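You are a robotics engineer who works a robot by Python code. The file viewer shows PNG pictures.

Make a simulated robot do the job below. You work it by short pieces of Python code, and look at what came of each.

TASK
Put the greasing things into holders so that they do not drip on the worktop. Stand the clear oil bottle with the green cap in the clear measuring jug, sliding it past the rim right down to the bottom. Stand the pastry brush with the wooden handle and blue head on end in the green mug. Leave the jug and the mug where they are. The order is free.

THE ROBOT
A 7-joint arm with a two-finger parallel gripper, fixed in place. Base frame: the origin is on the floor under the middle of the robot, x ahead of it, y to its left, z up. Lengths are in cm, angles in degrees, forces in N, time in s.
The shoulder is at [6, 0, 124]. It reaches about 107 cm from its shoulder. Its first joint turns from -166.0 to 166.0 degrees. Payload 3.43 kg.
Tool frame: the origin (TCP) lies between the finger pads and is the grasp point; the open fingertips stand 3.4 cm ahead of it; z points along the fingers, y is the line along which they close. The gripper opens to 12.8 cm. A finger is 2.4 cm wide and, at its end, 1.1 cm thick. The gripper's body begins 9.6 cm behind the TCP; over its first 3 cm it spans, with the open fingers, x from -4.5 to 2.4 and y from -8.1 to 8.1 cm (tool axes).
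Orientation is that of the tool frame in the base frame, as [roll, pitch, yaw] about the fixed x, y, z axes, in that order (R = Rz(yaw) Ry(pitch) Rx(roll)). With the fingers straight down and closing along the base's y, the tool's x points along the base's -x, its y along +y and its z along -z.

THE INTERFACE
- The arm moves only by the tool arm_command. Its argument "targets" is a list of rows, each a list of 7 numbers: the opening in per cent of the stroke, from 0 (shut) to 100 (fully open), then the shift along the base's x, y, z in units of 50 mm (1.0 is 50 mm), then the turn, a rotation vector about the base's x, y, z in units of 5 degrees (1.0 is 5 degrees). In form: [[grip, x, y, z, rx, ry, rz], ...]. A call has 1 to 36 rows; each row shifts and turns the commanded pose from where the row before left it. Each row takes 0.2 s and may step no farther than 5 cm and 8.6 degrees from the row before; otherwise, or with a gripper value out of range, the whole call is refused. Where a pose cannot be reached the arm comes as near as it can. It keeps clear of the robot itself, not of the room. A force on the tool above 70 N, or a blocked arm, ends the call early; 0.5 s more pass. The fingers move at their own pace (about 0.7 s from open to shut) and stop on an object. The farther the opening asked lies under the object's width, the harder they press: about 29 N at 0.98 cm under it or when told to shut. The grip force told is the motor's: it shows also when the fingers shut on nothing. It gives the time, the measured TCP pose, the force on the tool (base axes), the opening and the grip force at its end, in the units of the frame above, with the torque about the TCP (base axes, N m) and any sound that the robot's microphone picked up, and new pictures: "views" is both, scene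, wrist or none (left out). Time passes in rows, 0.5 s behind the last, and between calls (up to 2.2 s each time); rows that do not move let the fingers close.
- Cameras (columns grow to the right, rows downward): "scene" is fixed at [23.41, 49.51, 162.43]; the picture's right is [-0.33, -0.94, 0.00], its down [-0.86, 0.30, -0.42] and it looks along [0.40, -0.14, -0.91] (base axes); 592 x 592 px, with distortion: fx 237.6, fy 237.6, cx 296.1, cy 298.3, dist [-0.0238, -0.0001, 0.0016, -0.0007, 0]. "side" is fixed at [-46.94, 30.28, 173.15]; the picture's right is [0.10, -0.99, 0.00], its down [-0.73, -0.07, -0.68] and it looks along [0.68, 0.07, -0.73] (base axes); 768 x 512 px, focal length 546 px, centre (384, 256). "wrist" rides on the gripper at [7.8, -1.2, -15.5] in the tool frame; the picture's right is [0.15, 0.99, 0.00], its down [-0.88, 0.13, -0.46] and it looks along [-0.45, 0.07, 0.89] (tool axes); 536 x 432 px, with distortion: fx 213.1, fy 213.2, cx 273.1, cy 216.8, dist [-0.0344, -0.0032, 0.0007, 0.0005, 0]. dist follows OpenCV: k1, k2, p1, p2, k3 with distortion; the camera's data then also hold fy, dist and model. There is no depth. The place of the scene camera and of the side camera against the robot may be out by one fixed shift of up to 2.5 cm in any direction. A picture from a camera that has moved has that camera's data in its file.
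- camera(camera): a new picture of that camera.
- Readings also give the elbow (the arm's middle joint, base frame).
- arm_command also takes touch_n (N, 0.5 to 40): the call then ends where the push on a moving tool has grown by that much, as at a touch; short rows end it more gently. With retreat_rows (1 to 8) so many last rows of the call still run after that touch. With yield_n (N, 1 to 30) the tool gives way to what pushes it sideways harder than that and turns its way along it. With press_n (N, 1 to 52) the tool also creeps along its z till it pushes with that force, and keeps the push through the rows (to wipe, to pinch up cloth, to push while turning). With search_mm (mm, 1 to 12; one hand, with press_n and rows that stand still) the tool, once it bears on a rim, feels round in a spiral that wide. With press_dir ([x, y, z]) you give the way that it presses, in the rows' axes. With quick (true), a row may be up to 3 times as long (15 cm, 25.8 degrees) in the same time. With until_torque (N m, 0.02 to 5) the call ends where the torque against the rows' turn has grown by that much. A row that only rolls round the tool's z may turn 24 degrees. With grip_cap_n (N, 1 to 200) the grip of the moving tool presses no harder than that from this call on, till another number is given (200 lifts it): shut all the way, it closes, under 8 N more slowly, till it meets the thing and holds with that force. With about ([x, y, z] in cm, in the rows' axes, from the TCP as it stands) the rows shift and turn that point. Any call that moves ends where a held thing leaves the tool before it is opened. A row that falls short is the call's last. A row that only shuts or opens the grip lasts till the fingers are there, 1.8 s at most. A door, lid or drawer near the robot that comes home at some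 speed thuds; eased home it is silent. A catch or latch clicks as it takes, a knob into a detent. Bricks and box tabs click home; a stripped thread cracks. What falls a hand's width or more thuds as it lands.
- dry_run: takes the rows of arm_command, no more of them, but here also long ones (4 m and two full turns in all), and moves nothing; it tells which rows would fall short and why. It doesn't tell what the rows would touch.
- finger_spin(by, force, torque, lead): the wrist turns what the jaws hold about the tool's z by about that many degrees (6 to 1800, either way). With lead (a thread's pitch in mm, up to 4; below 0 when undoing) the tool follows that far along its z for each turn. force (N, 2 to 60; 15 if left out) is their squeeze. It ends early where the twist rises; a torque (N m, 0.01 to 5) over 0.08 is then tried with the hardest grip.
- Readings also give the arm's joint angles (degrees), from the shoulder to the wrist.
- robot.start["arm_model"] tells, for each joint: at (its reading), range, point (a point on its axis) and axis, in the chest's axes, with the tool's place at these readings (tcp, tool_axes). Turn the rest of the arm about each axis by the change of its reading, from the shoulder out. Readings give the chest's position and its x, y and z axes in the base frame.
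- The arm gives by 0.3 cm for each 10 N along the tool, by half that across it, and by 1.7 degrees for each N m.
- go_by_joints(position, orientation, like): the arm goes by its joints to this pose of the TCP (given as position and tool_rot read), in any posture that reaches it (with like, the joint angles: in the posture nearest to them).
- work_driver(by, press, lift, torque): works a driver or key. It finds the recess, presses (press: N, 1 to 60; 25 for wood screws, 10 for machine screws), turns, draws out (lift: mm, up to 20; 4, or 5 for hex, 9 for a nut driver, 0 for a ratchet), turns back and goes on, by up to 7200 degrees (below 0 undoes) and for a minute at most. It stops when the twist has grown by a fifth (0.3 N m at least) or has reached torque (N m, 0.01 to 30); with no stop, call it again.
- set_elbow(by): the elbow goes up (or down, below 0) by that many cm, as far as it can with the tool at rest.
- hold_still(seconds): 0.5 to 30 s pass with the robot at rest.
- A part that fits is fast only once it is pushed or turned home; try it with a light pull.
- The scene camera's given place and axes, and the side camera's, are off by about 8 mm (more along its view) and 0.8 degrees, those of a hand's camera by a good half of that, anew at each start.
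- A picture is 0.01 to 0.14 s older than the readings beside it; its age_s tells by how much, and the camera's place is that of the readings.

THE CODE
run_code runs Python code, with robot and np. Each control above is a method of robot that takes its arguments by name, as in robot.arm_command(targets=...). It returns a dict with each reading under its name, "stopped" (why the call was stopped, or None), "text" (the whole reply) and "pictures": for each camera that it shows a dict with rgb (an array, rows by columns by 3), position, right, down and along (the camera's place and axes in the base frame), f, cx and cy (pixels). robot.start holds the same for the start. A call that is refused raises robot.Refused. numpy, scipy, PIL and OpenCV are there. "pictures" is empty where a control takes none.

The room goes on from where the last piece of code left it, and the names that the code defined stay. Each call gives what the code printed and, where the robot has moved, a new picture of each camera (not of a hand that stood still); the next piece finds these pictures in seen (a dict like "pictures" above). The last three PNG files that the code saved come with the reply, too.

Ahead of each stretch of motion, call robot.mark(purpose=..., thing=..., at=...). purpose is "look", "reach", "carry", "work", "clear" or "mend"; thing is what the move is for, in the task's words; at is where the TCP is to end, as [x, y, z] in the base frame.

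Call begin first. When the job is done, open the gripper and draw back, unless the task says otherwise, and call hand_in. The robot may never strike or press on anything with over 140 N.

Request:
begin()

```text
The code runs in /workdir/runs/start0.
time: 0.0
position: [49.84, 24.93, 120.95]
tool_rot: [180.0, 0.0, -180.0]
wrist_force: [0.2, 0.5, -0.2]
moment: [0.01, 0.0, 0.02]
gripper_width: 12.79
grip_force: 0.1
joint angles: [21.9, 103.3, -70.2, 107.7, -70.8, 104.2, -89.4]
elbow: [46.32, -12.0, 135.27]
chest position: [6.02, 0.06, 123.96]
chest axes: [[1.0, -0.0002, 0.0001], [0.0002, 1.0, 0.0], [-0.0001, 0.0, 1.0]]
at 0 s; pictures: scene, wrist, side
```

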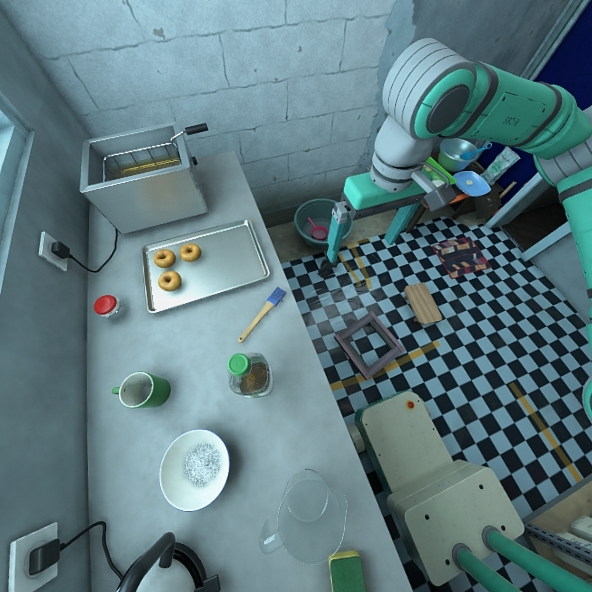

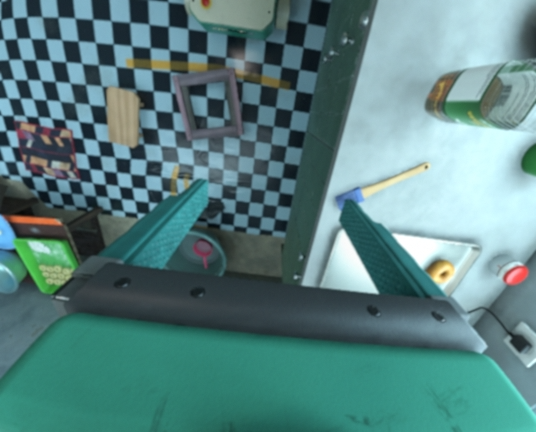

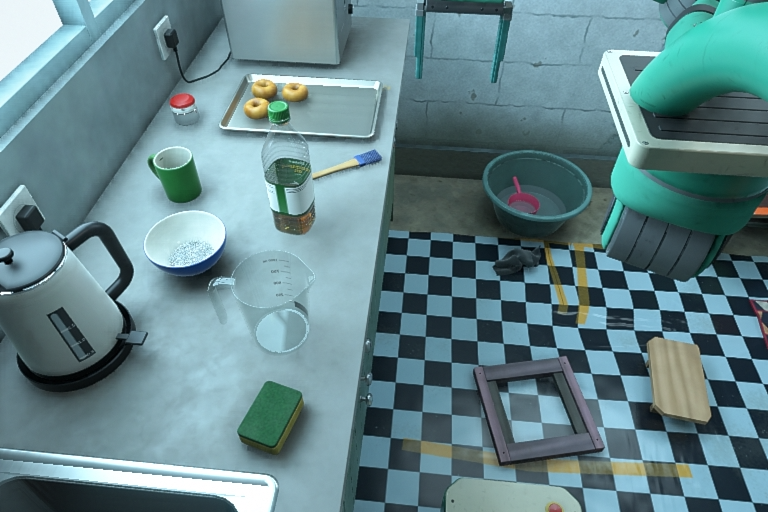

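```python
import cv2, json
from PIL import Image
S=robot.start
print(S.keys())
for k,v in S['pictures'].items():
    print(k,{a:(b if a!='rgb' else b.shape) for a,b in v.items()})
print(S['arm_model'])
P0=S['pictures']
def crop(p,box,sc,name,grid=10):
    x0,y0,x1,y1=box
    im=p['rgb'][y0:y1,x0:x1]
    im=cv2.resize(im,None,fx=sc,fy=sc,interpolation=cv2.INTER_CUBIC).copy()
    for x in range((x0//grid+1)*grid,x1,grid):
        X=int((x-x0+.5)*sc); cv2.line(im,(X,0),(X,8),(255,255,0),1)
        if x%(2*grid)==0: cv2.putText(im,str(x),(X-12,20),cv2.FONT_HERSHEY_SIMPLEX,.4,(255,0,0),1)
    for y in range((y0//grid+1)*grid,y1,grid):
        Y=int((y-y0+.5)*sc); cv2.line(im,(0,Y),(8,Y),(255,255,0),1)
        if y%(2*grid)==0: cv2.putText(im,str(y),(10,Y+4),cv2.FONT_HERSHEY_SIMPLEX,.4,(255,0,0),1)
    Image.fromarray(im).save(name)
    return im
crop(P0['scene'],(90,270,310,430),5,'a.png')
crop(P0['side'],(130,80,400,250),4,'b.png')
crop(P0['side'],(190,230,340,370),6,'c.png')
```

```text
dict_keys(['stopped', 'text', 'time', 'position', 'tool_rot', 'wrist_force', 'moment', 'gripper_width', 'grip_force', 'joint angles', 'elbow', 'chest position', 'chest axes', 'pictures', 'arm_model'])
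scene {'position': array([ 23.41,  49.51, 162.43]), 'right': array([-0.3303, -0.9439,  0.    ]), 'down': array([-0.8553,  0.2994, -0.4228]), 'along': array([ 0.3991, -0.1397, -0.9062]), 'f': 237.6, 'cx': 296.1, 'cy': 298.3, 'fy': 237.6, 'dist': array([-0.0238, -0.0001,  0.0016, -0.0007,  0.    ]), 'model': 'radial', 'age_s': 0.085, 'rgb': (592, 592, 3)}
wrist {'position': array([ 42.18,  23.78, 136.56]), 'right': array([-0.1451,  0.9894,  0.0018]), 'down': array([0.8802, 0.1283, 0.4569]), 'along': array([ 0.4519,  0.0678, -0.8895]), 'f': 213.1, 'cx': 273.1, 'cy': 216.8, 'fy': 213.2, 'dist': array([-0.0344, -0.0032,  0.0007,  0.0005,  0.    ]), 'model': 'radial', 'age_s': 0.038, 'rgb': (432, 536, 3)}
side {'position': array([-46.94,  30.28, 173.15]), 'right': array([ 0.1003, -0.995 ,  0.    ]), 'down': array([-0.7285, -0.0735, -0.6811]), 'along': array([ 0.6776,  0.0683, -0.7322]), 'f': 546.1, 'cx': 384.0, 'cy': 256.0, 'age_s': 0.054, 'rgb': (512, 768, 3)}
{'at': [21.89, 103.28, -70.16, 107.7, -70.76, 104.17, -89.41], 'range': [[-164.0, 164.0], [-84.0, 124.0], [-147.0, 147.0], [2.0, 147.0], [-164.0, 164.0], [-115.0, 115.0], [-172.0, 172.0]], 'point': [[0.01, 0.0, 10.02], [0.01, 0.0, 0.02], [11.78, -4.73, 3.01], [40.38, -12.11, 11.34], [44.1, -0.45, 15.65], [43.85, 24.96, 22.07], [43.85, 24.96, 15.07]], 'axis': [[-0.0001, 0.0, -1.0], [-0.3728, -0.9279, 0.0], [0.9031, -0.3629, 0.2297], [-0.3271, -0.2344, 0.9155], [-0.0094, 0.9695, 0.2449], [-1.0, -0.0098, 0.0002], [-0.0002, 0.0001, -1.0]], 'slides': [False, False, False, False, False, False, False], 'tcp': [43.85, 24.97, -3.03], 'tool_axes': [[-1.0, 0.0006, 0.0002], [0.0006, 1.0, 0.0001], [-0.0002, 0.0001, -1.0]]}
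at 0 s; pictures: a.png, b.png, c.png
```

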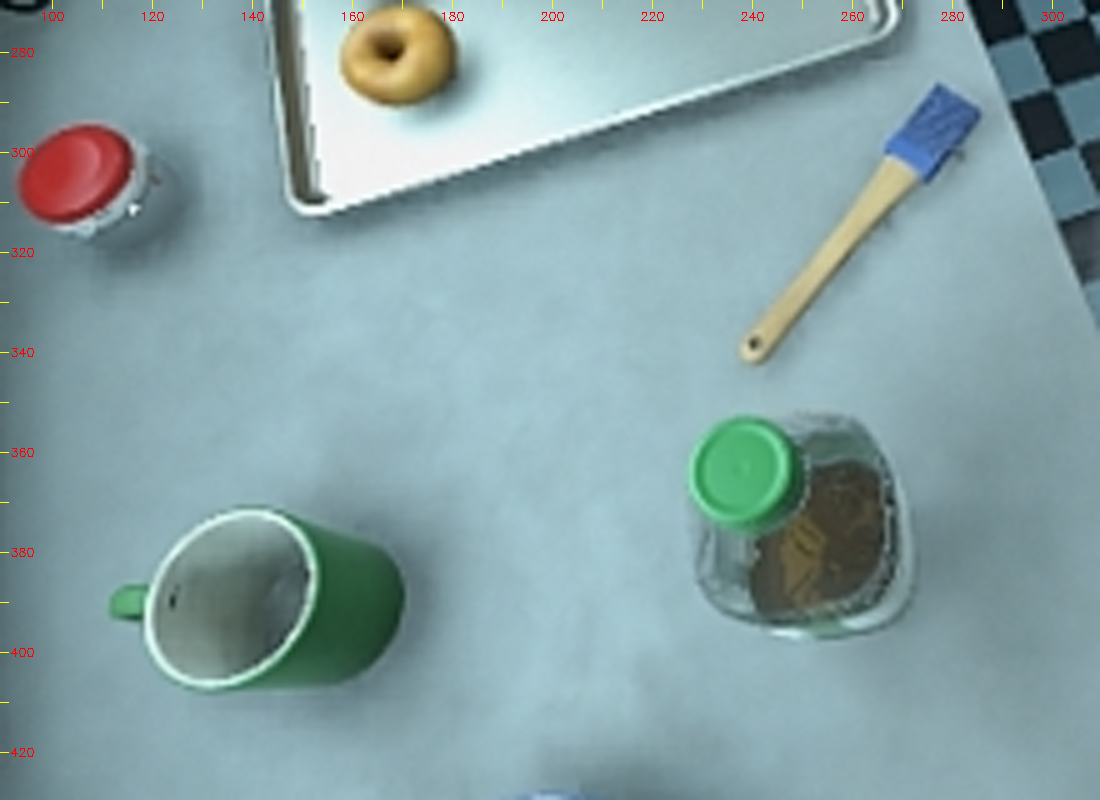

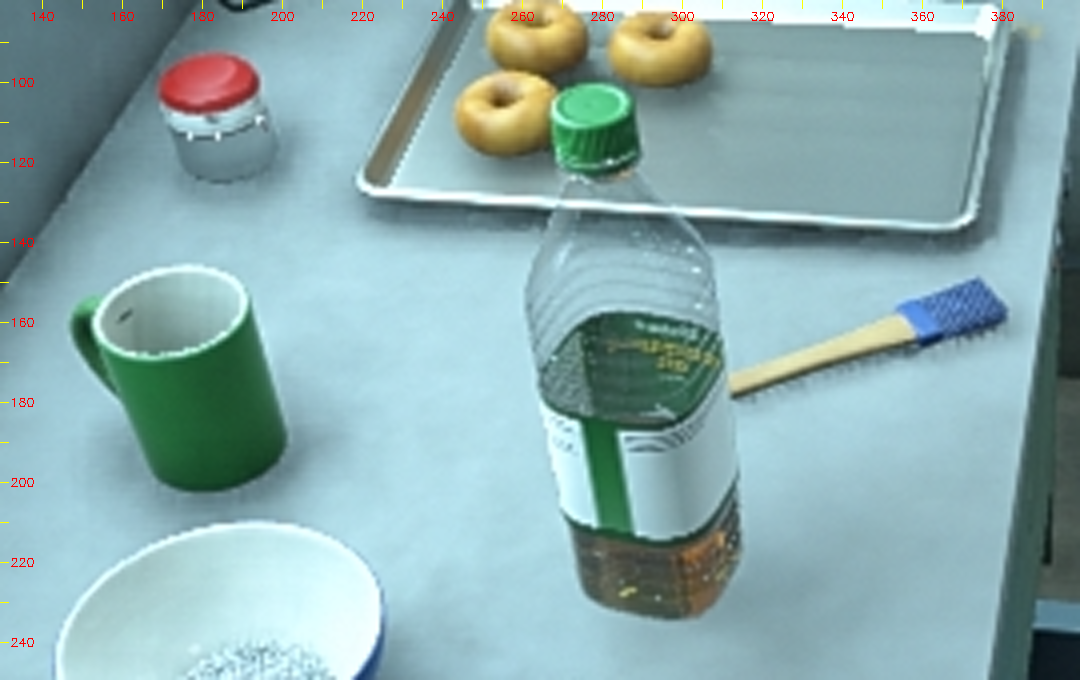

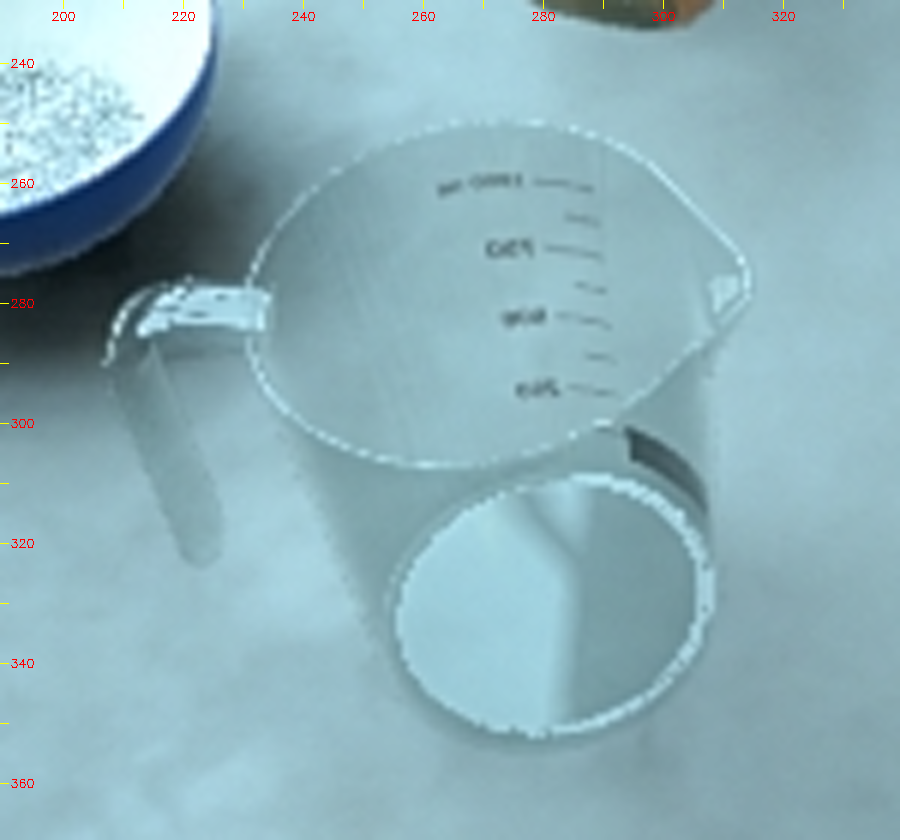

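```python
crop(P0['scene'],(245,455,375,585),7,'a.png')
crop(P0['wrist'],(316,40,536,310),4,'b.png')
crop(P0['scene'],(300,160,460,290),6,'c.png')
```

```text
at 0 s; pictures: a.png, b.png, c.png
```

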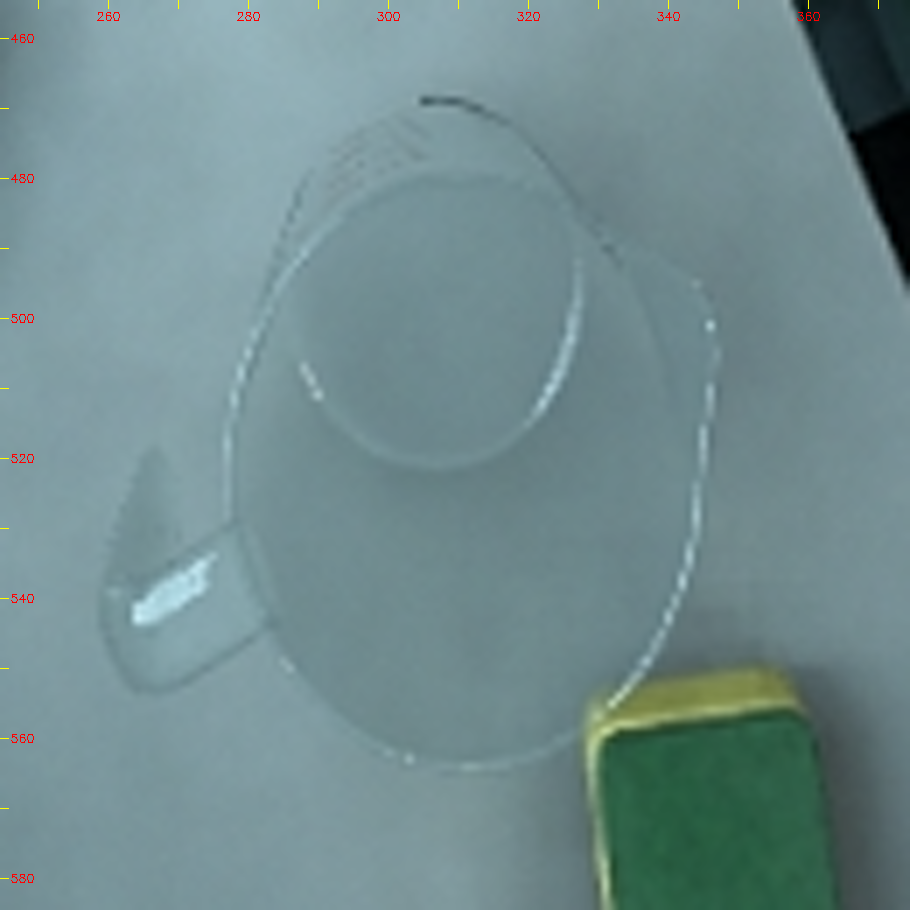

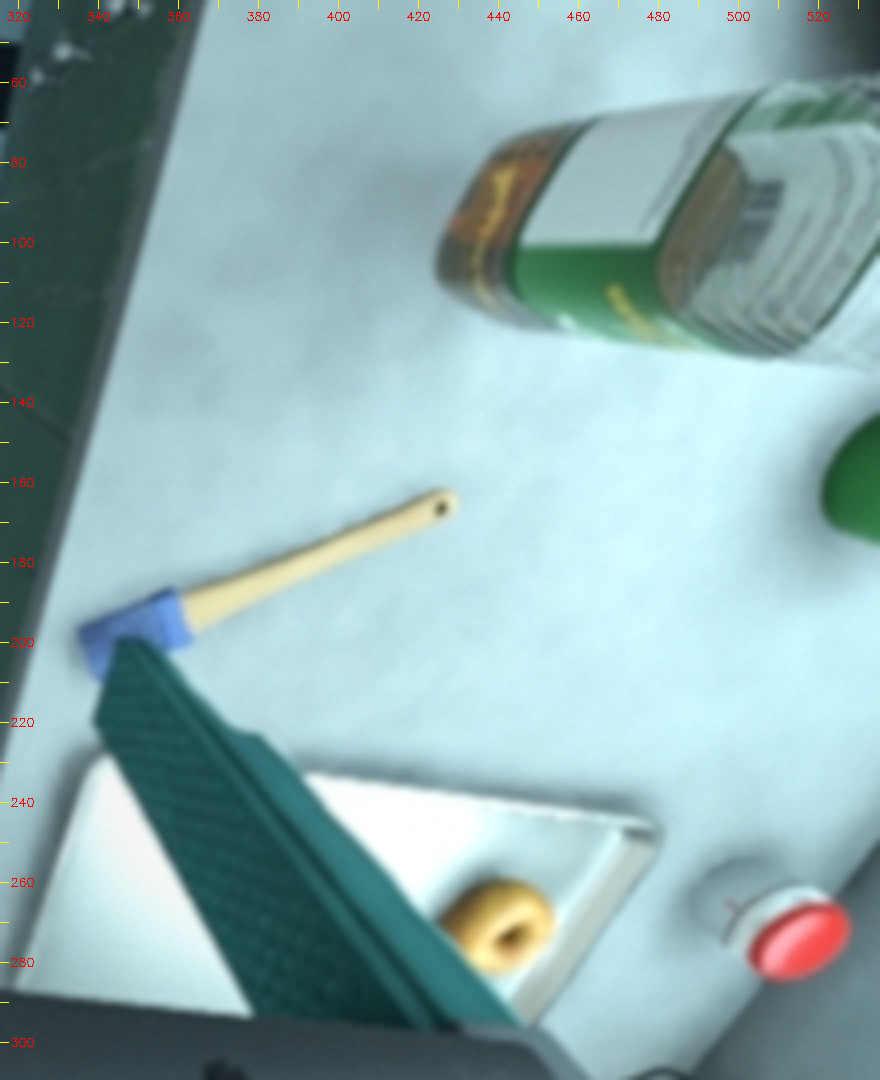

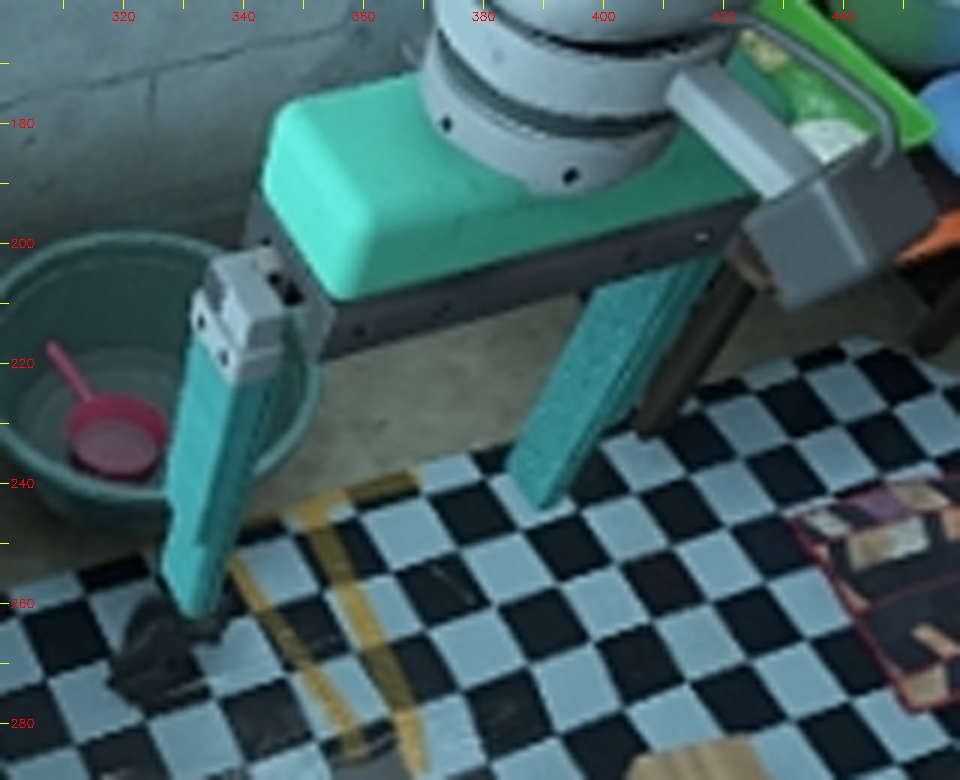

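```python
from scipy.spatial.transform import Rotation as Rot
from scipy.optimize import least_squares
def K(p): return np.array([[p['f'],0,p['cx']],[0,p.get('fy',p['f']),p['cy']],[0,0,1.]])
def D(p): return np.array(p.get('dist',np.zeros(5)),float)
def RC(p): return np.array([p['right'],p['down'],p['along']],float)
def ray(p,uv):
    n=cv2.undistortPoints(np.array([[uv]],float),K(p),D(p))[0,0]
    d=RC(p).T@np.array([n[0],n[1],1]); return np.array(p['position'],float),d/np.linalg.norm(d)
def proj(p,X):
    X=np.atleast_2d(np.array(X,float)); c=(X-p['position'])@RC(p).T
    return cv2.projectPoints(c,np.zeros(3),np.zeros(3),K(p),D(p))[0][:,0]
def atz(p,uv,z):
    o,d=ray(p,uv); return o+d*(z-o[2])/d[2]
def tri(obs):
    A=np.zeros((3,3));b=np.zeros(3)
    for p,uv in obs:
        o,d=ray(p,uv);M=np.eye(3)-np.outer(d,d);A+=M;b+=M@o
    X=np.linalg.solve(A,b)
    return X.round(2),[ (proj(p,X)[0]-uv).round(1) for p,uv in obs]
np.set_printoptions(suppress=True,precision=2)
sc,si,w0=P0['scene'],P0['side'],P0['wrist']
for s in (1,-1):
    X=[49.84,24.93+s*6.95,117.55]
    print(proj(sc,X),proj(si,X),proj(w0,X))
print('cap',tri([(sc,(237.7,362.6)),(si,(277.8,105.6))]))
print('hole',tri([(sc,(240.3,338.2)),(w0,(425.8,166.8))]))
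print('head corner',tri([(sc,(285.5,292)),(si,(381,157.5)),(w0,(335,197))]))
print('redlid',tri([(sc,(105,303.5)),(si,(181.8,99)),(w0,(516,275))]))
print('donut',tri([(sc,(167.3,279.5)),(si,(256.3,104)),(w0,(442.5,272))]))
print('mug',tri([(sc,(135.7,389.2)),(si,(172.3,157.5))]))
print('jugbottom',tri([(sc,(306.5,495)),(si,(281.5,330.5))]))
print('jugspout',tri([(sc,(346,499)),(si,(314.5,276.5))]))
crop(si,(390,0,540,100),6,'a.png')
```

```text
[[331.04 258.96]] [[425.65  87.89]] [[342.83 207.64]]
[[385.37 242.88]] [[497.65  91.67]] [[200.07 188.29]]
cap (array([ 33.14,  56.45, 122.37]), [array([-0.7,  0.4]), array([0.7, 0. ])])
hole (array([48.35, 59.42, 89.72]), [array([-0.3, -0.4]), array([-0.1, -0.7])])
head corner (array([57.53, 40.92, 93.46]), [array([ 0.9, -1.7]), array([2.5, 3.4]), array([5.1, 1.6])])
redlid (array([70.53, 94.08, 97.33]), [array([ 2.4, -3.1]), array([-0.2,  5.8]), array([5.9, 3.1])])
donut (array([74.54, 76.1 , 94.4 ]), [array([ 2.2, -2.2]), array([0.2, 6.1]), array([5.5, 4.2])])
mug (array([ 39.21,  82.68, 105.03]), [array([ 0.7, -0.2]), array([-0.7, -0.2])])
jugbottom (array([ 5.71, 53.25, 95.51]), [array([-0.3,  0.2]), array([0.5, 0. ])])
jugspout (array([  6.52,  46.18, 109.67]), [array([-0.9,  0.8]), array([ 1.4, -0.1])])
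at 0 s; pictures: a.png
```

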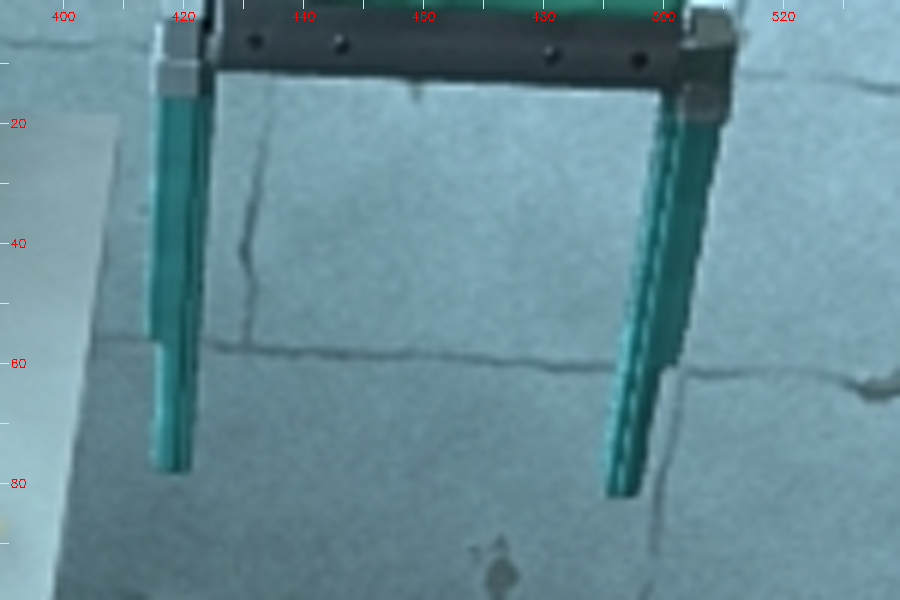

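```python
def avg(cam,n=8):
    ps=[robot.camera(camera=cam)['pictures'][cam] for _ in range(n)]
    p=dict(ps[-1]); p['rgb']=np.mean([q['rgb'].astype(float) for q in ps],0).round().astype(np.uint8); return p
sc,si,w0=avg('scene',4),avg('side',4),avg('wrist',4)
crop(sc,(320,270,460,420),7,'a.png')
crop(si,(460,325,730,512),4,'b.png')
crop(w0,(95,0,300,160),5,'c.png')
```

```text
at 0 s; pictures: a.png, b.png, c.png
```

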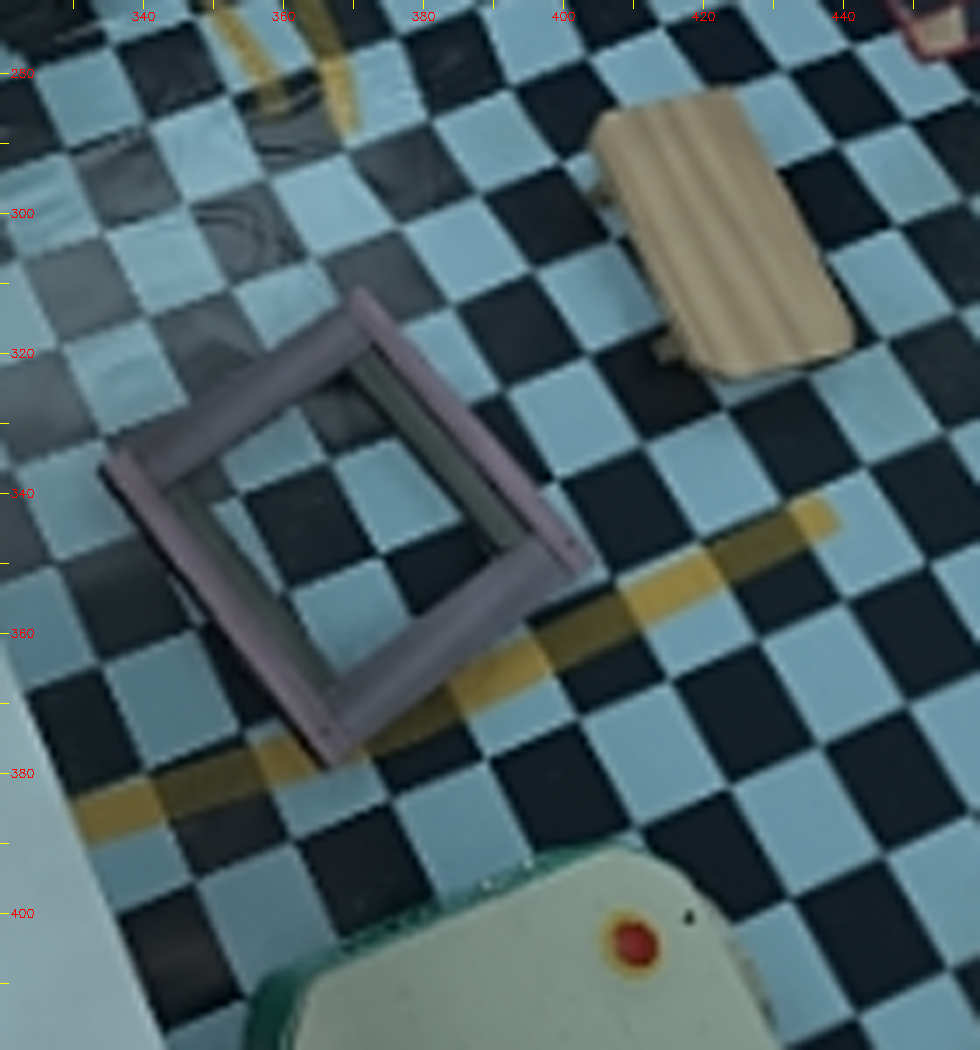

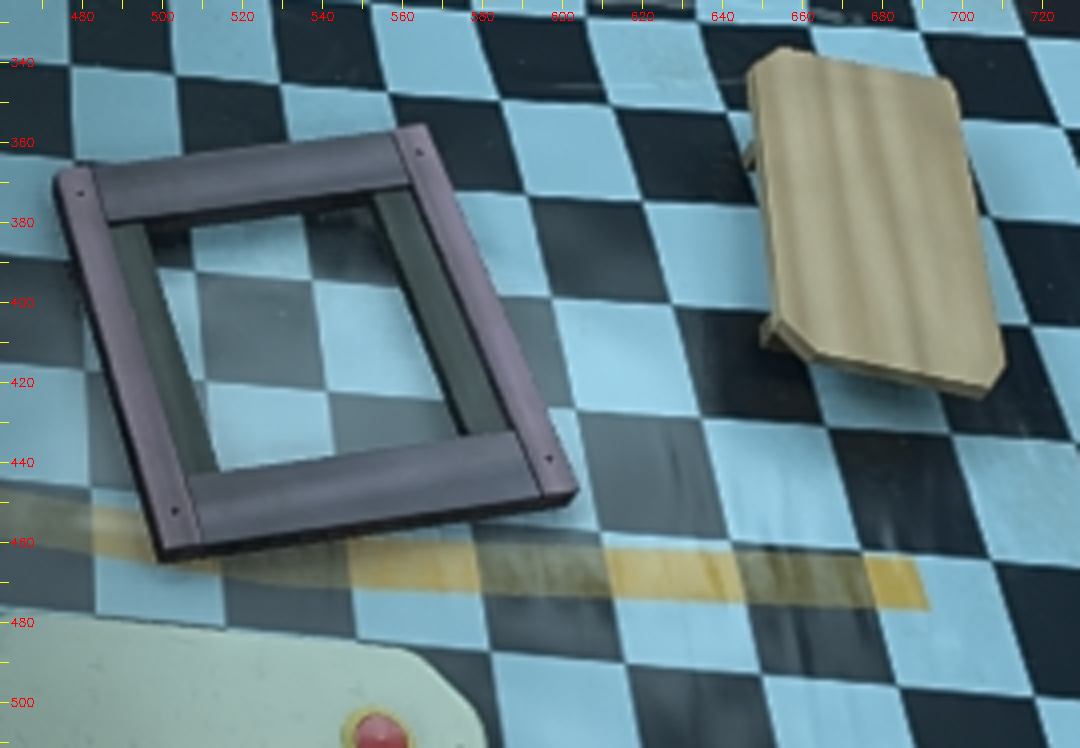

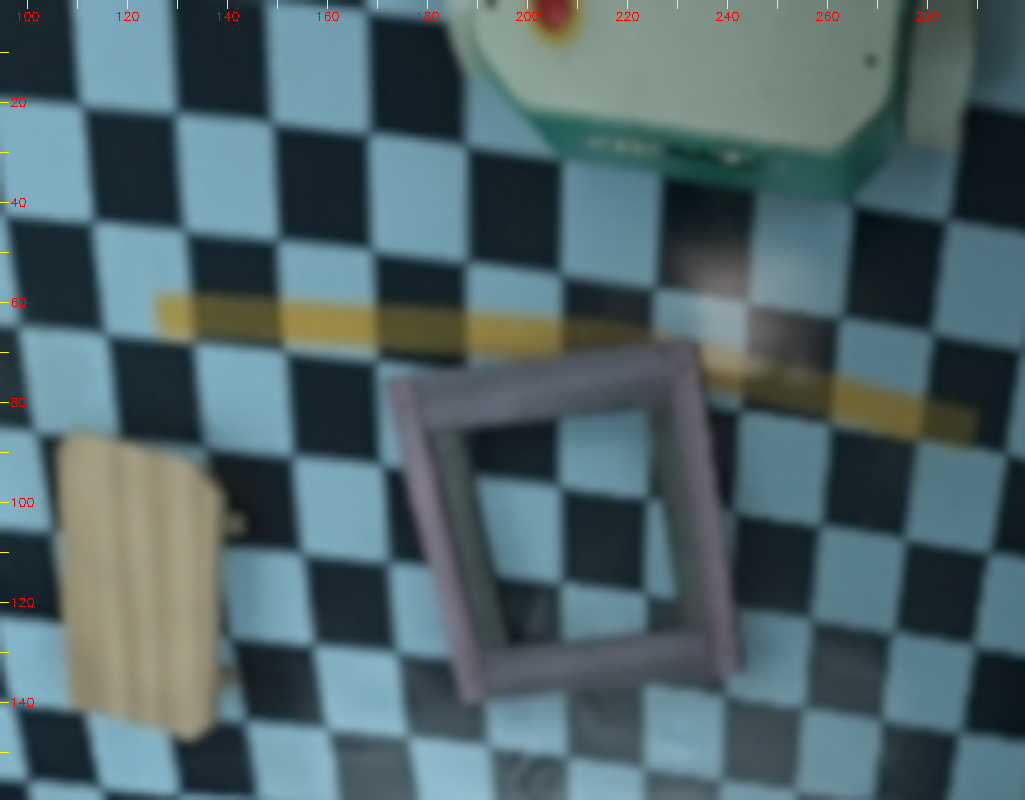

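```python
crop(sc,(130,205,300,350),6,'a.png')
crop(si,(210,60,400,190),6,'b.png')
crop(w0,(160,160,390,260),5,'c.png')
```

```text
at 0 s; pictures: a.png, b.png, c.png
```

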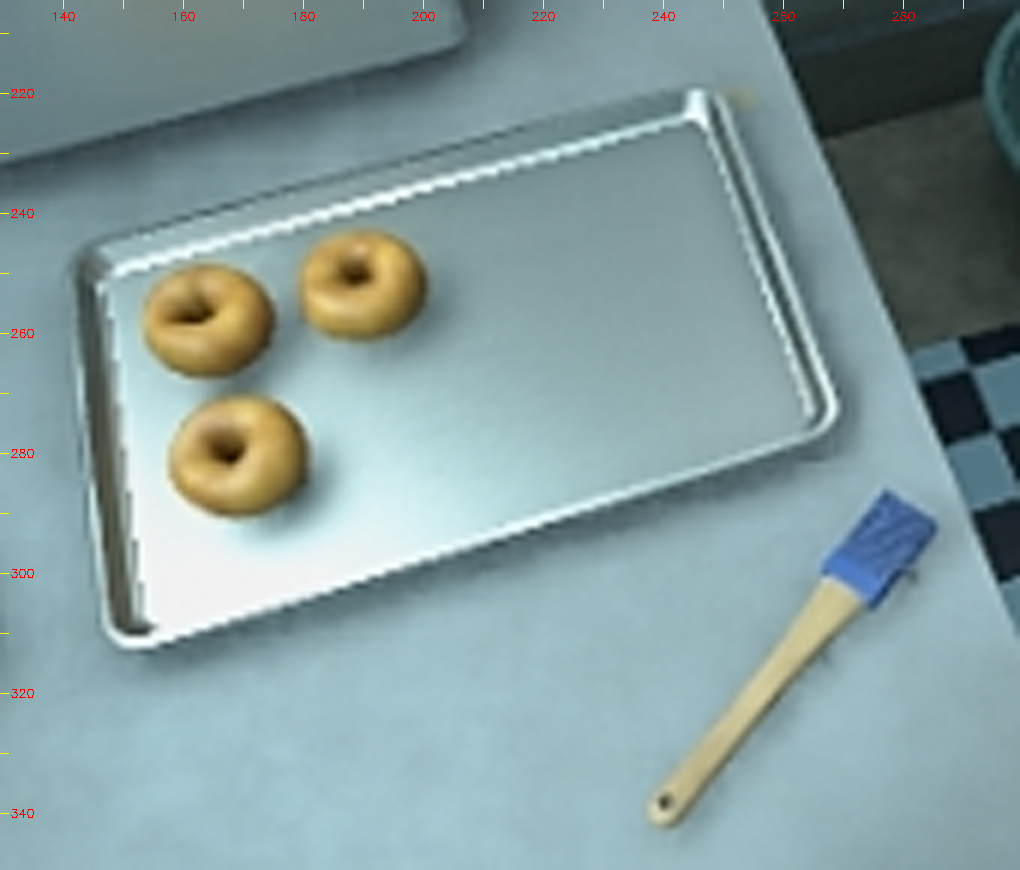

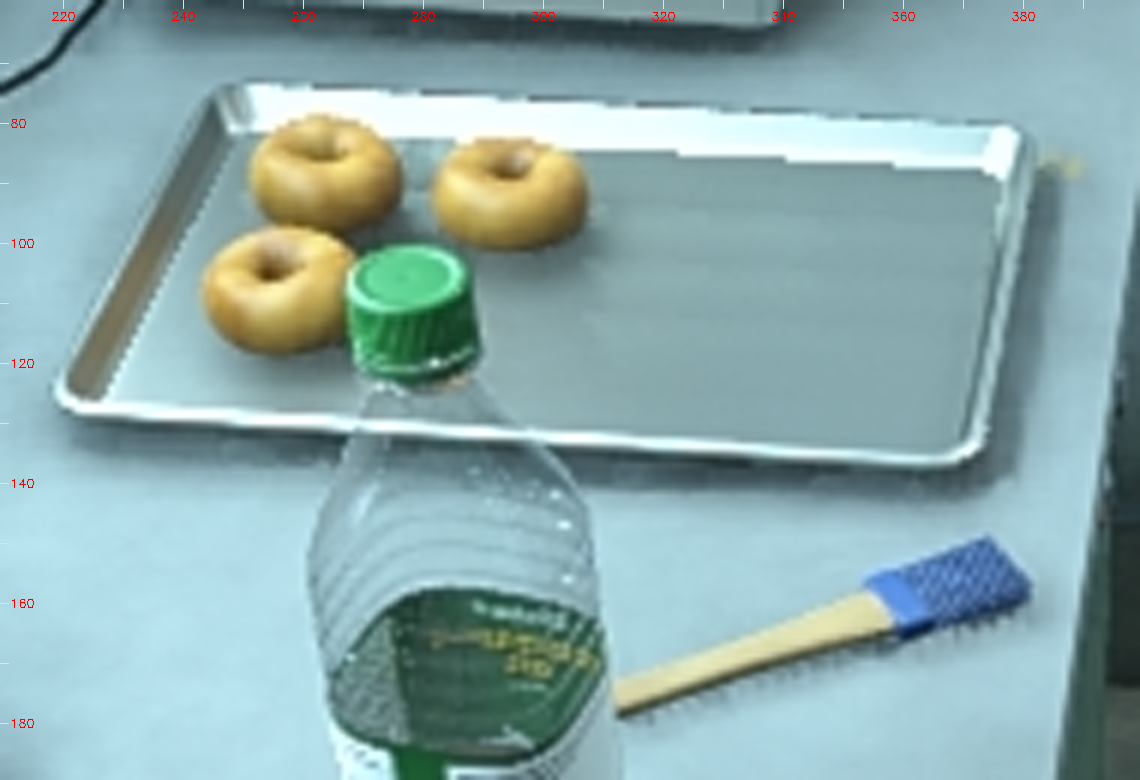

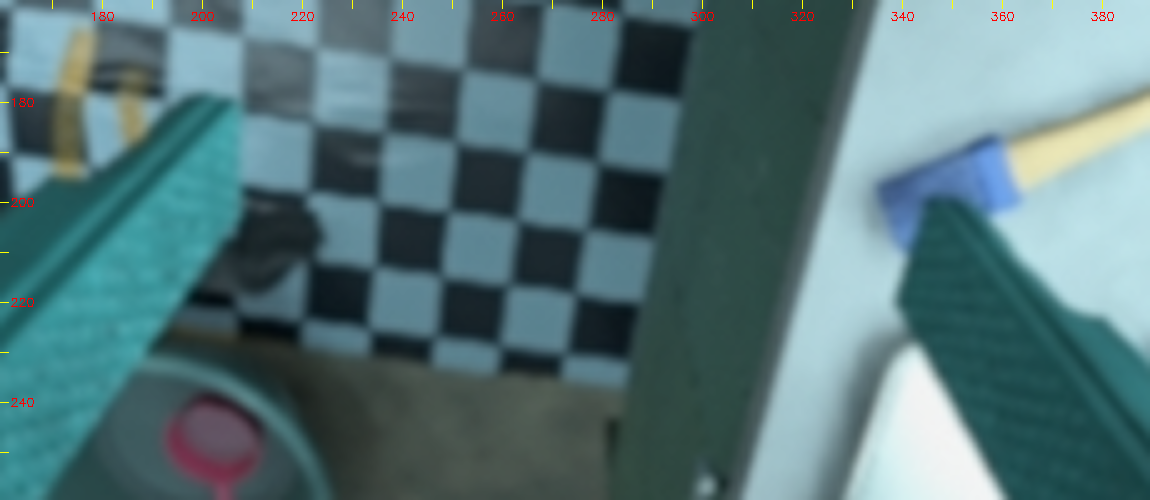

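```python
from scipy import ndimage as ndi
def saddles(p,sig=1.5,thr=0.15):
    g=cv2.cvtColor(p['rgb'],cv2.COLOR_RGB2GRAY).astype(np.float32)
    xx=ndi.gaussian_filter(g,sig,order=(0,2));yy=ndi.gaussian_filter(g,sig,order=(2,0));xy=ndi.gaussian_filter(g,sig,order=(1,1))
    r=xy**2-xx*yy
    m=(r==ndi.maximum_filter(r,7))&(r>8)
    ys,xs=np.nonzero(m); out=[]
    a=np.linspace(0,2*np.pi,24,endpoint=False)
    for x,y in zip(xs,ys):
        if x<6 or y<6 or x>g.shape[1]-7 or y>g.shape[0]-7: continue
        c=cv2.cornerSubPix(g,np.array([[[x,y]]],np.float32),(3,3),(-1,-1),(3,30,.01))[0,0]
        if np.hypot(*(c-[x,y]))>1.5: continue
        v=ndi.map_coordinates(g,[c[1]+3.5*np.sin(a),c[0]+3.5*np.cos(a)],order=1)
        if v.std()<10: continue
        if np.abs(v-np.roll(v,12)).mean()<0.35*v.std(): out.append(c)
    return np.array(out,float)
print(atz(sc,(432.4,341.6),0),atz(si,(675.5,462.3),0),atz(w0,(133.7,67.9),0))
SD={}
import matplotlib
```

```text
[ 31.84 -54.76  -0.  ] [ 32.84 -55.57   0.  ] [ 32.18 -54.32   0.  ]
Traceback (most recent call last):
  File "code6", line 20, in <module>
    import matplotlib
ModuleNotFoundError: No module named 'matplotlib'
at 0 s; pictures: none, as the robot has not moved
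```

```python
SD={}
im=np.full((1000,1000,3),255,np.uint8)
for n,p,col in (('sc',sc,(255,0,0)),('si',si,(0,160,0)),('w0',w0,(0,0,255))):
    s=saddles(p); X=np.array([atz(p,u,0) for u in s]); SD[n]=(s,X); print(n,len(s))
    for x in X: cv2.circle(im,(int(300-x[1]*5),int(800-x[0]*5)),3,col,-1)
Image.fromarray(im).save('a.png')
```

```text
sc 229
si 109
w0 139
at 0 s; pictures: a.png
```

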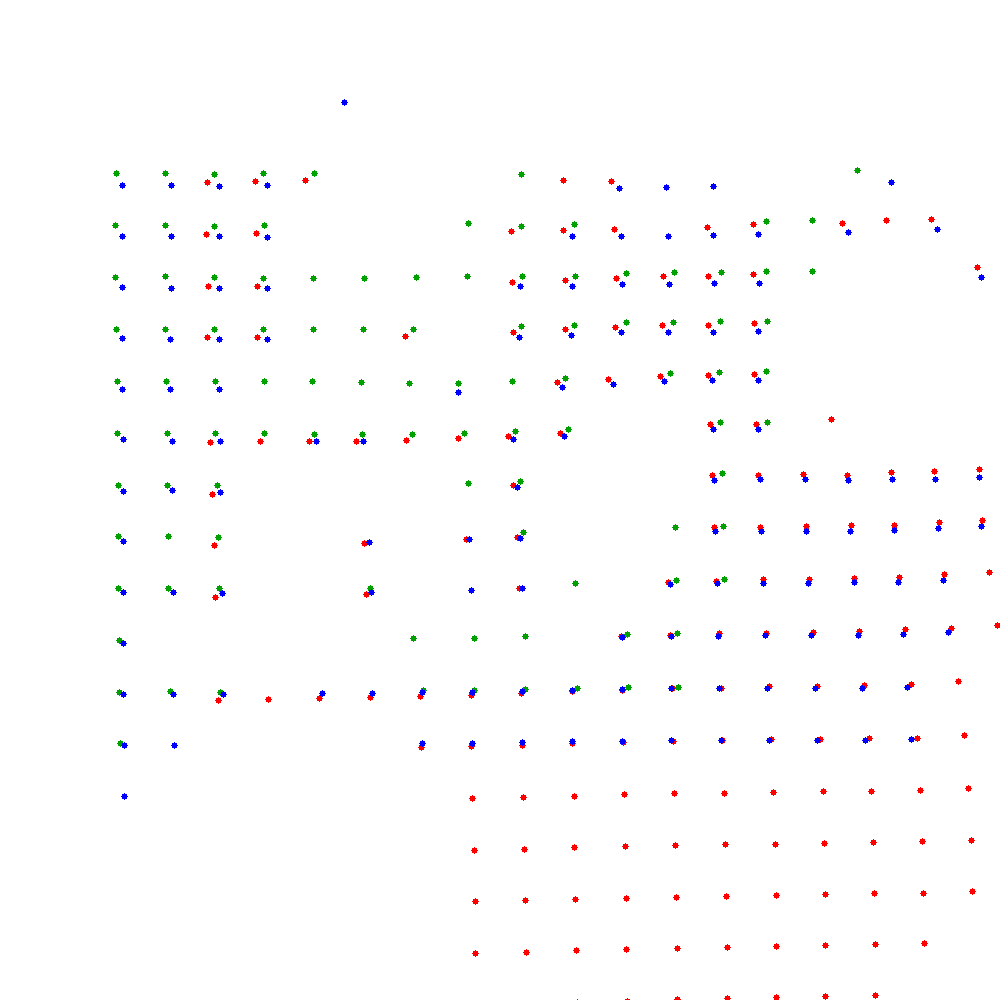

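```python
PICS={'sc':(sc,'sc'),'si':(si,'si'),'w0':(w0,'w')}
def corr(p,c):
    q=dict(p); R=RC(p); U,_,V=np.linalg.svd(R); R=U@V
    q['position']=np.array(p['position'])+R.T@c[:3]
    R2=Rot.from_rotvec(np.radians(c[3:6])).as_matrix()@R
    q['right'],q['down'],q['along']=R2; return q
floor=[]
allp=[(n,s,x) for n in SD for s,x in zip(*SD[n])]
used=set()
for i,(n,s,x) in enumerate(allp):
    if i in used: continue
    g={n:s}
    for j,(m,t,y) in enumerate(allp):
        if j>i and j not in used and m not in g and np.linalg.norm(x-y)<3.7: g[m]=t; used.add(j)
    if len(g)>1 and abs(x[1])<120: floor.append(g)
print(len(floor))
F={'cap':{'sc':(237.7,362.6),'si':(277.5,105.6)},
'hole':{'sc':(240.3,338.2),'w0':(425.8,166.8)},
'hc1':{'sc':(285.5,292),'si':(381.3,156.5),'w0':(335,197)},
'hc2':{'sc':(277.3,286),'si':(374.5,148.8)},
'hb1':{'sc':(274.5,305.7),'si':(359.5,164),'w0':(359.3,186.5)},
'hb2':{'sc':(266.3,299.7),'si':(353.3,156.3),'w0':(363.8,200.3)},
'red':{'sc':(105,303.8),'si':(181.8,99.8),'w0':(515.5,275)},
'don':{'sc':(169.3,280.4),'si':(256.3,107.8),'w0':(439.5,271.3)},
'don2':{'sc':(164.3,257.9),'si':(263.8,88.7)},
'don3':{'sc':(190,251.9),'si':(294.6,91.7)},
'spot':{'sc':(253.6,221),'si':(388,87.5)},
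'mug':{'sc':(135.7,389.2),'si':(172.3,157.5)},
'jugb':{'sc':(306.5,495),'si':(281.5,330.5)},
'spout':{'sc':(346,499),'si':(314.5,276.5)},
'button':{'sc':(410.3,404.4),'si':(554.8,509.5),'w0':(205,1.5)},
}
T=np.array(S['position'])
KN=[('w0',T+[-1.2,-6.4,-3.4],(207.3,179.7)),('w0',T+[1.2,-6.4,-3.4],(207.5,202)),('w0',T+[-1.2,6.4,-3.4],(345,198.7)),('w0',T+[1.2,6.4,-3.4],(338.7,219.5)),
('si',T+[-1.2,6.95,-3.4],(418,78.2)),('si',T+[-1.2,-6.95,-3.4],(493.2,82.2)),
('sc',T+[-1.2,6.95,-3.4],(332,262.3)),('sc',T+[1.2,-6.4,-3.4],(384.2,238.2)),('sc',T+[-1.2,-6.4,-3.4],(389.2,244.5))]
for n,X,u in KN: print(n,proj(PICS[n][0],X)[0],u)
from scipy.sparse import lil_matrix
def BA(verbose=True):
    pts=[(None,g) for g in floor]+list(F.items())
    X0=np.array([tri([(PICS[n][0],u) for n,u in g.items()])[0] for k,g in pts])
    for i,(k,g) in enumerate(pts):
        if k is None: n=list(g)[0]; X0[i]=atz(PICS[n][0],g[n],0)
    ci={'sc':0,'si':1,'w':2}
    ob={n:([i for i,(k,g) in enumerate(pts) if n in g],np.array([g[n] for k,g in pts if n in g])) for n in PICS}
    sg=np.array([[1.3]*3+[.7]*3,[1.3]*3+[.7]*3,[.35]*3+[.4]*3])
    def res(v):
        C=v[:18].reshape(3,6);X=v[18:].reshape(-1,3);r=[(C/sg).ravel(),(X[:len(floor),2]-0.2)/1.0]
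        for n,(p,c) in PICS.items():
            q=corr(p,C[ci[c]]); idx,u=ob[n]
            if idx: r.append(((proj(q,X[idx])-u)/np.where(np.array(idx)<len(floor),.3,.5)[:,None]).ravel())
            for m,Y,u in KN:
                if m==n: r.append((proj(q,Y)[0]-u)/(1.2 if c=='w' else .6))
        return np.concatenate(r)
    o=least_squares(res,np.r_[np.zeros(18),X0.ravel()],loss='soft_l1',max_nfev=40)
    C=o.x[:18].reshape(3,6);X=o.x[18:].reshape(-1,3)
    Q={n:corr(p,C[ci[c]]) for n,(p,c) in PICS.items()}
    print(C,o.cost)
    out={}
    for (k,g),x in zip(pts,X):
        if k: out[k]=x; print(k,x,{n:(proj(Q[n],x)[0]-u).round(1).tolist() for n,u in g.items()})
    for n,Y,u in KN: print(n,proj(Q[n],Y)[0]-u)
    return C,Q,out
C,Q,XP=BA()
```

```text
121
w0 [206.   176.82] (207.3, 179.7)
w0 [205.86 200.7 ] (207.5, 202)
w0 [340.94 195.61] (345, 198.7)
w0 [334.12 217.62] (338.7, 219.5)
si [425.35  91.12] (418, 78.2)
si [497.91  94.96] (493.2, 82.2)
sc [333.13 263.18] (332, 262.3)
sc [380.88 239.63] (384.2, 238.2)
sc [385.76 247.41] (389.2, 244.5)
[[-0.46 -0.09  4.44 -0.38 -1.35 -0.34]
 [ 0.84  0.95  3.7   0.21 -0.54  0.18]
 [ 0.02 -0.19  0.34 -0.01  0.63  0.37]] 31.875150878084987
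cap [ 35.23  55.19 118.39] {'sc': [-0.2, 0.1], 'si': [0.3, -0.0]}
hole [48.12 56.61 92.02] {'sc': [0.0, 0.0], 'w0': [0.0, 0.0]}
hc1 [57.71 39.51 92.08] {'sc': [0.4, -0.0], 'si': [-0.1, 0.1], 'w0': [0.1, 0.2]}
hc2 [60.66 41.38 92.  ] {'sc': [-0.0, 0.0], 'si': [0.0, -0.0]}
hb1 [54.57 44.19 91.89] {'sc': [0.3, -0.2], 'si': [0.0, 0.3], 'w0': [0.3, 0.2]}
hb2 [57.4  46.07 91.92] {'sc': [-0.1, -0.3], 'si': [-0.2, -0.2], 'w0': [-0.2, -0.5]}
red [69.39 90.05 96.54] {'sc': [-0.6, 0.1], 'si': [0.3, -0.2], 'w0': [-0.1, -0.3]}
don [73.74 73.09 92.71] {'sc': [-0.4, 0.0], 'si': [0.3, -0.0], 'w0': [-0.0, -0.1]}
don2 [82.98 73.48 92.72] {'sc': [-0.1, 0.1], 'si': [0.1, -0.0]}
don3 [82.65 65.09 92.58] {'sc': [-0.1, 0.1], 'si': [0.1, -0.0]}
spot [90.39 40.91 90.9 ] {'sc': [0.1, -0.1], 'si': [-0.1, 0.0]}
mug [ 41.7   81.21 100.44] {'sc': [-0.1, 0.0], 'si': [0.1, 0.0]}
jugb [ 7.76 51.87 91.36] {'sc': [0.1, -0.1], 'si': [-0.1, 0.0]}
spout [  8.5   44.97 105.72] {'sc': [-0.0, 0.0], 'si': [0.0, -0.0]}
button [  6.4  -10.84  22.95] {'sc': [-0.2, -0.2], 'si': [0.0, 0.0], 'w0': [0.0, -0.2]}
w0 [ 0.14 -1.8 ]
w0 [-0.27  0.03]
w0 [-0.37 -1.05]
w0 [-1.23  0.47]
si [-0.25 -0.21]
si [-0.39  0.12]
sc [ 0.74 -0.33]
sc [-0.86 -1.44]
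sc [-0.42  0.52]
at 0 s; pictures: none, as the robot has not moved
```

```python
def uc(box,s,pts): return [(box[0]+x/s-.5,box[1]+y/s-.5) for x,y in pts]
RIM={'jugrim':{'sc':uc((245,455),7,[(228,450),(240,375),(270,300),(310,245),(370,195),(440,175),(288,665),(345,725),(408,758),(470,768),(550,752),(610,708),(650,658),(685,575)]),
 'si':uc((190,230),6,[(252,275),(280,222),(335,172),(400,139),(470,123),(535,122),(590,135),(256,365),(290,413),(350,450),(430,466),(500,461),(560,444)])},
 'jugbot':{'sc':uc((245,455),7,[(305,367),(318,397),(370,448),(440,467),(500,448),(545,400),(572,330)]),
 'si':uc((190,230),6,[(396,620),(415,560),(470,510),(590,479),(660,505),(706,590),(690,655),(630,712),(540,735),(470,722),(415,675)])},
 'mugrim':{'sc':uc((90,270),5,[(149,620),(165,565),(205,525),(250,511),(295,527),(314,575),(300,630),(260,672),(210,686),(168,668)]),
 'si':uc((130,80),4,[(96,322),(115,290),(150,272),(190,267),(230,278),(247,303),(235,332),(195,353),(150,358),(110,346)])}}
def fitc(obs,x0):
    def res(v):
        return [np.hypot(*(atz(Q[n],u,v[2])[:2]-v[:2]))-v[3] for n in obs for u in obs[n]]
    o=least_squares(res,x0); return o.x,np.std(o.fun)
for k,x0 in (('jugrim',[8,52,105,6]),('jugbot',[8,52,91,5]),('mugrim',[42,81,100,4])): print(k,fitc(RIM[k],x0))
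for z,pp in ((96,[(572,135),(545,175),(522,215)]),(103,[(745,105),(705,160),(670,215)])):
    print([atz(Q['w0'],u,z) for u in uc((316,40),4,pp)])
def rsq(c,a,r,yaw,z,b=None):
    b=a if b is None else b
    P=[]
    for k,(sx,sy) in enumerate(((1,1),(-1,1),(-1,-1),(1,-1))):
        for t in np.linspace(0,90,8):
            t=np.radians(t+90*k); P.append([sx*(a-r)+r*np.cos(t),sy*(b-r)+r*np.sin(t),0])
    P.append(P[0])
    return Rot.from_euler('z',yaw,degrees=True).apply(P)+[c[0],c[1],z]
def circ(c,r,z): return rsq(c,r,r,0,z)
def over(p,box,s,name,curves):
    im=crop(p,box,s,name)
    for cv in curves:
        u=(proj(p,cv)-box[:2]+.5)*s
        cv2.polylines(im,[u.round().astype(np.int32)],False,(255,0,255),1)
    Image.fromarray(im).save(name)
c=XP['cap']
cv=[rsq(c,3.7,2.0,-25,z) for z in (91.2,96,103,109)]+[circ(c,1.8,118.4),circ(c,1.8,116.2)]
over(Q['sc'],(215,340,290,410),12,'a.png',cv);over(Q['si'],(240,90,340,245),7,'b.png',cv);over(Q['w0'],(410,40,536,150),8,'c.png',cv)
```

```text
jugrim (array([  7.91,  51.96, 105.43,   5.84]), np.float64(0.038421164330785906))
jugbot (array([ 7.65, 51.84, 91.64,  4.48]), np.float64(0.10718768067479931))
mugrim (array([ 41.79,  81.19, 100.4 ,   3.79]), np.float64(0.09512296135853297))
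[array([32.13, 52.29, 96.  ]), array([33.7 , 51.83, 96.  ]), array([35.26, 51.54, 96.  ])]
[array([ 31.74,  53.01, 103.  ]), array([ 33.59,  52.42, 103.  ]), array([ 35.42,  52.04, 103.  ])]
at 0 s; pictures: a.png, b.png, c.png
```

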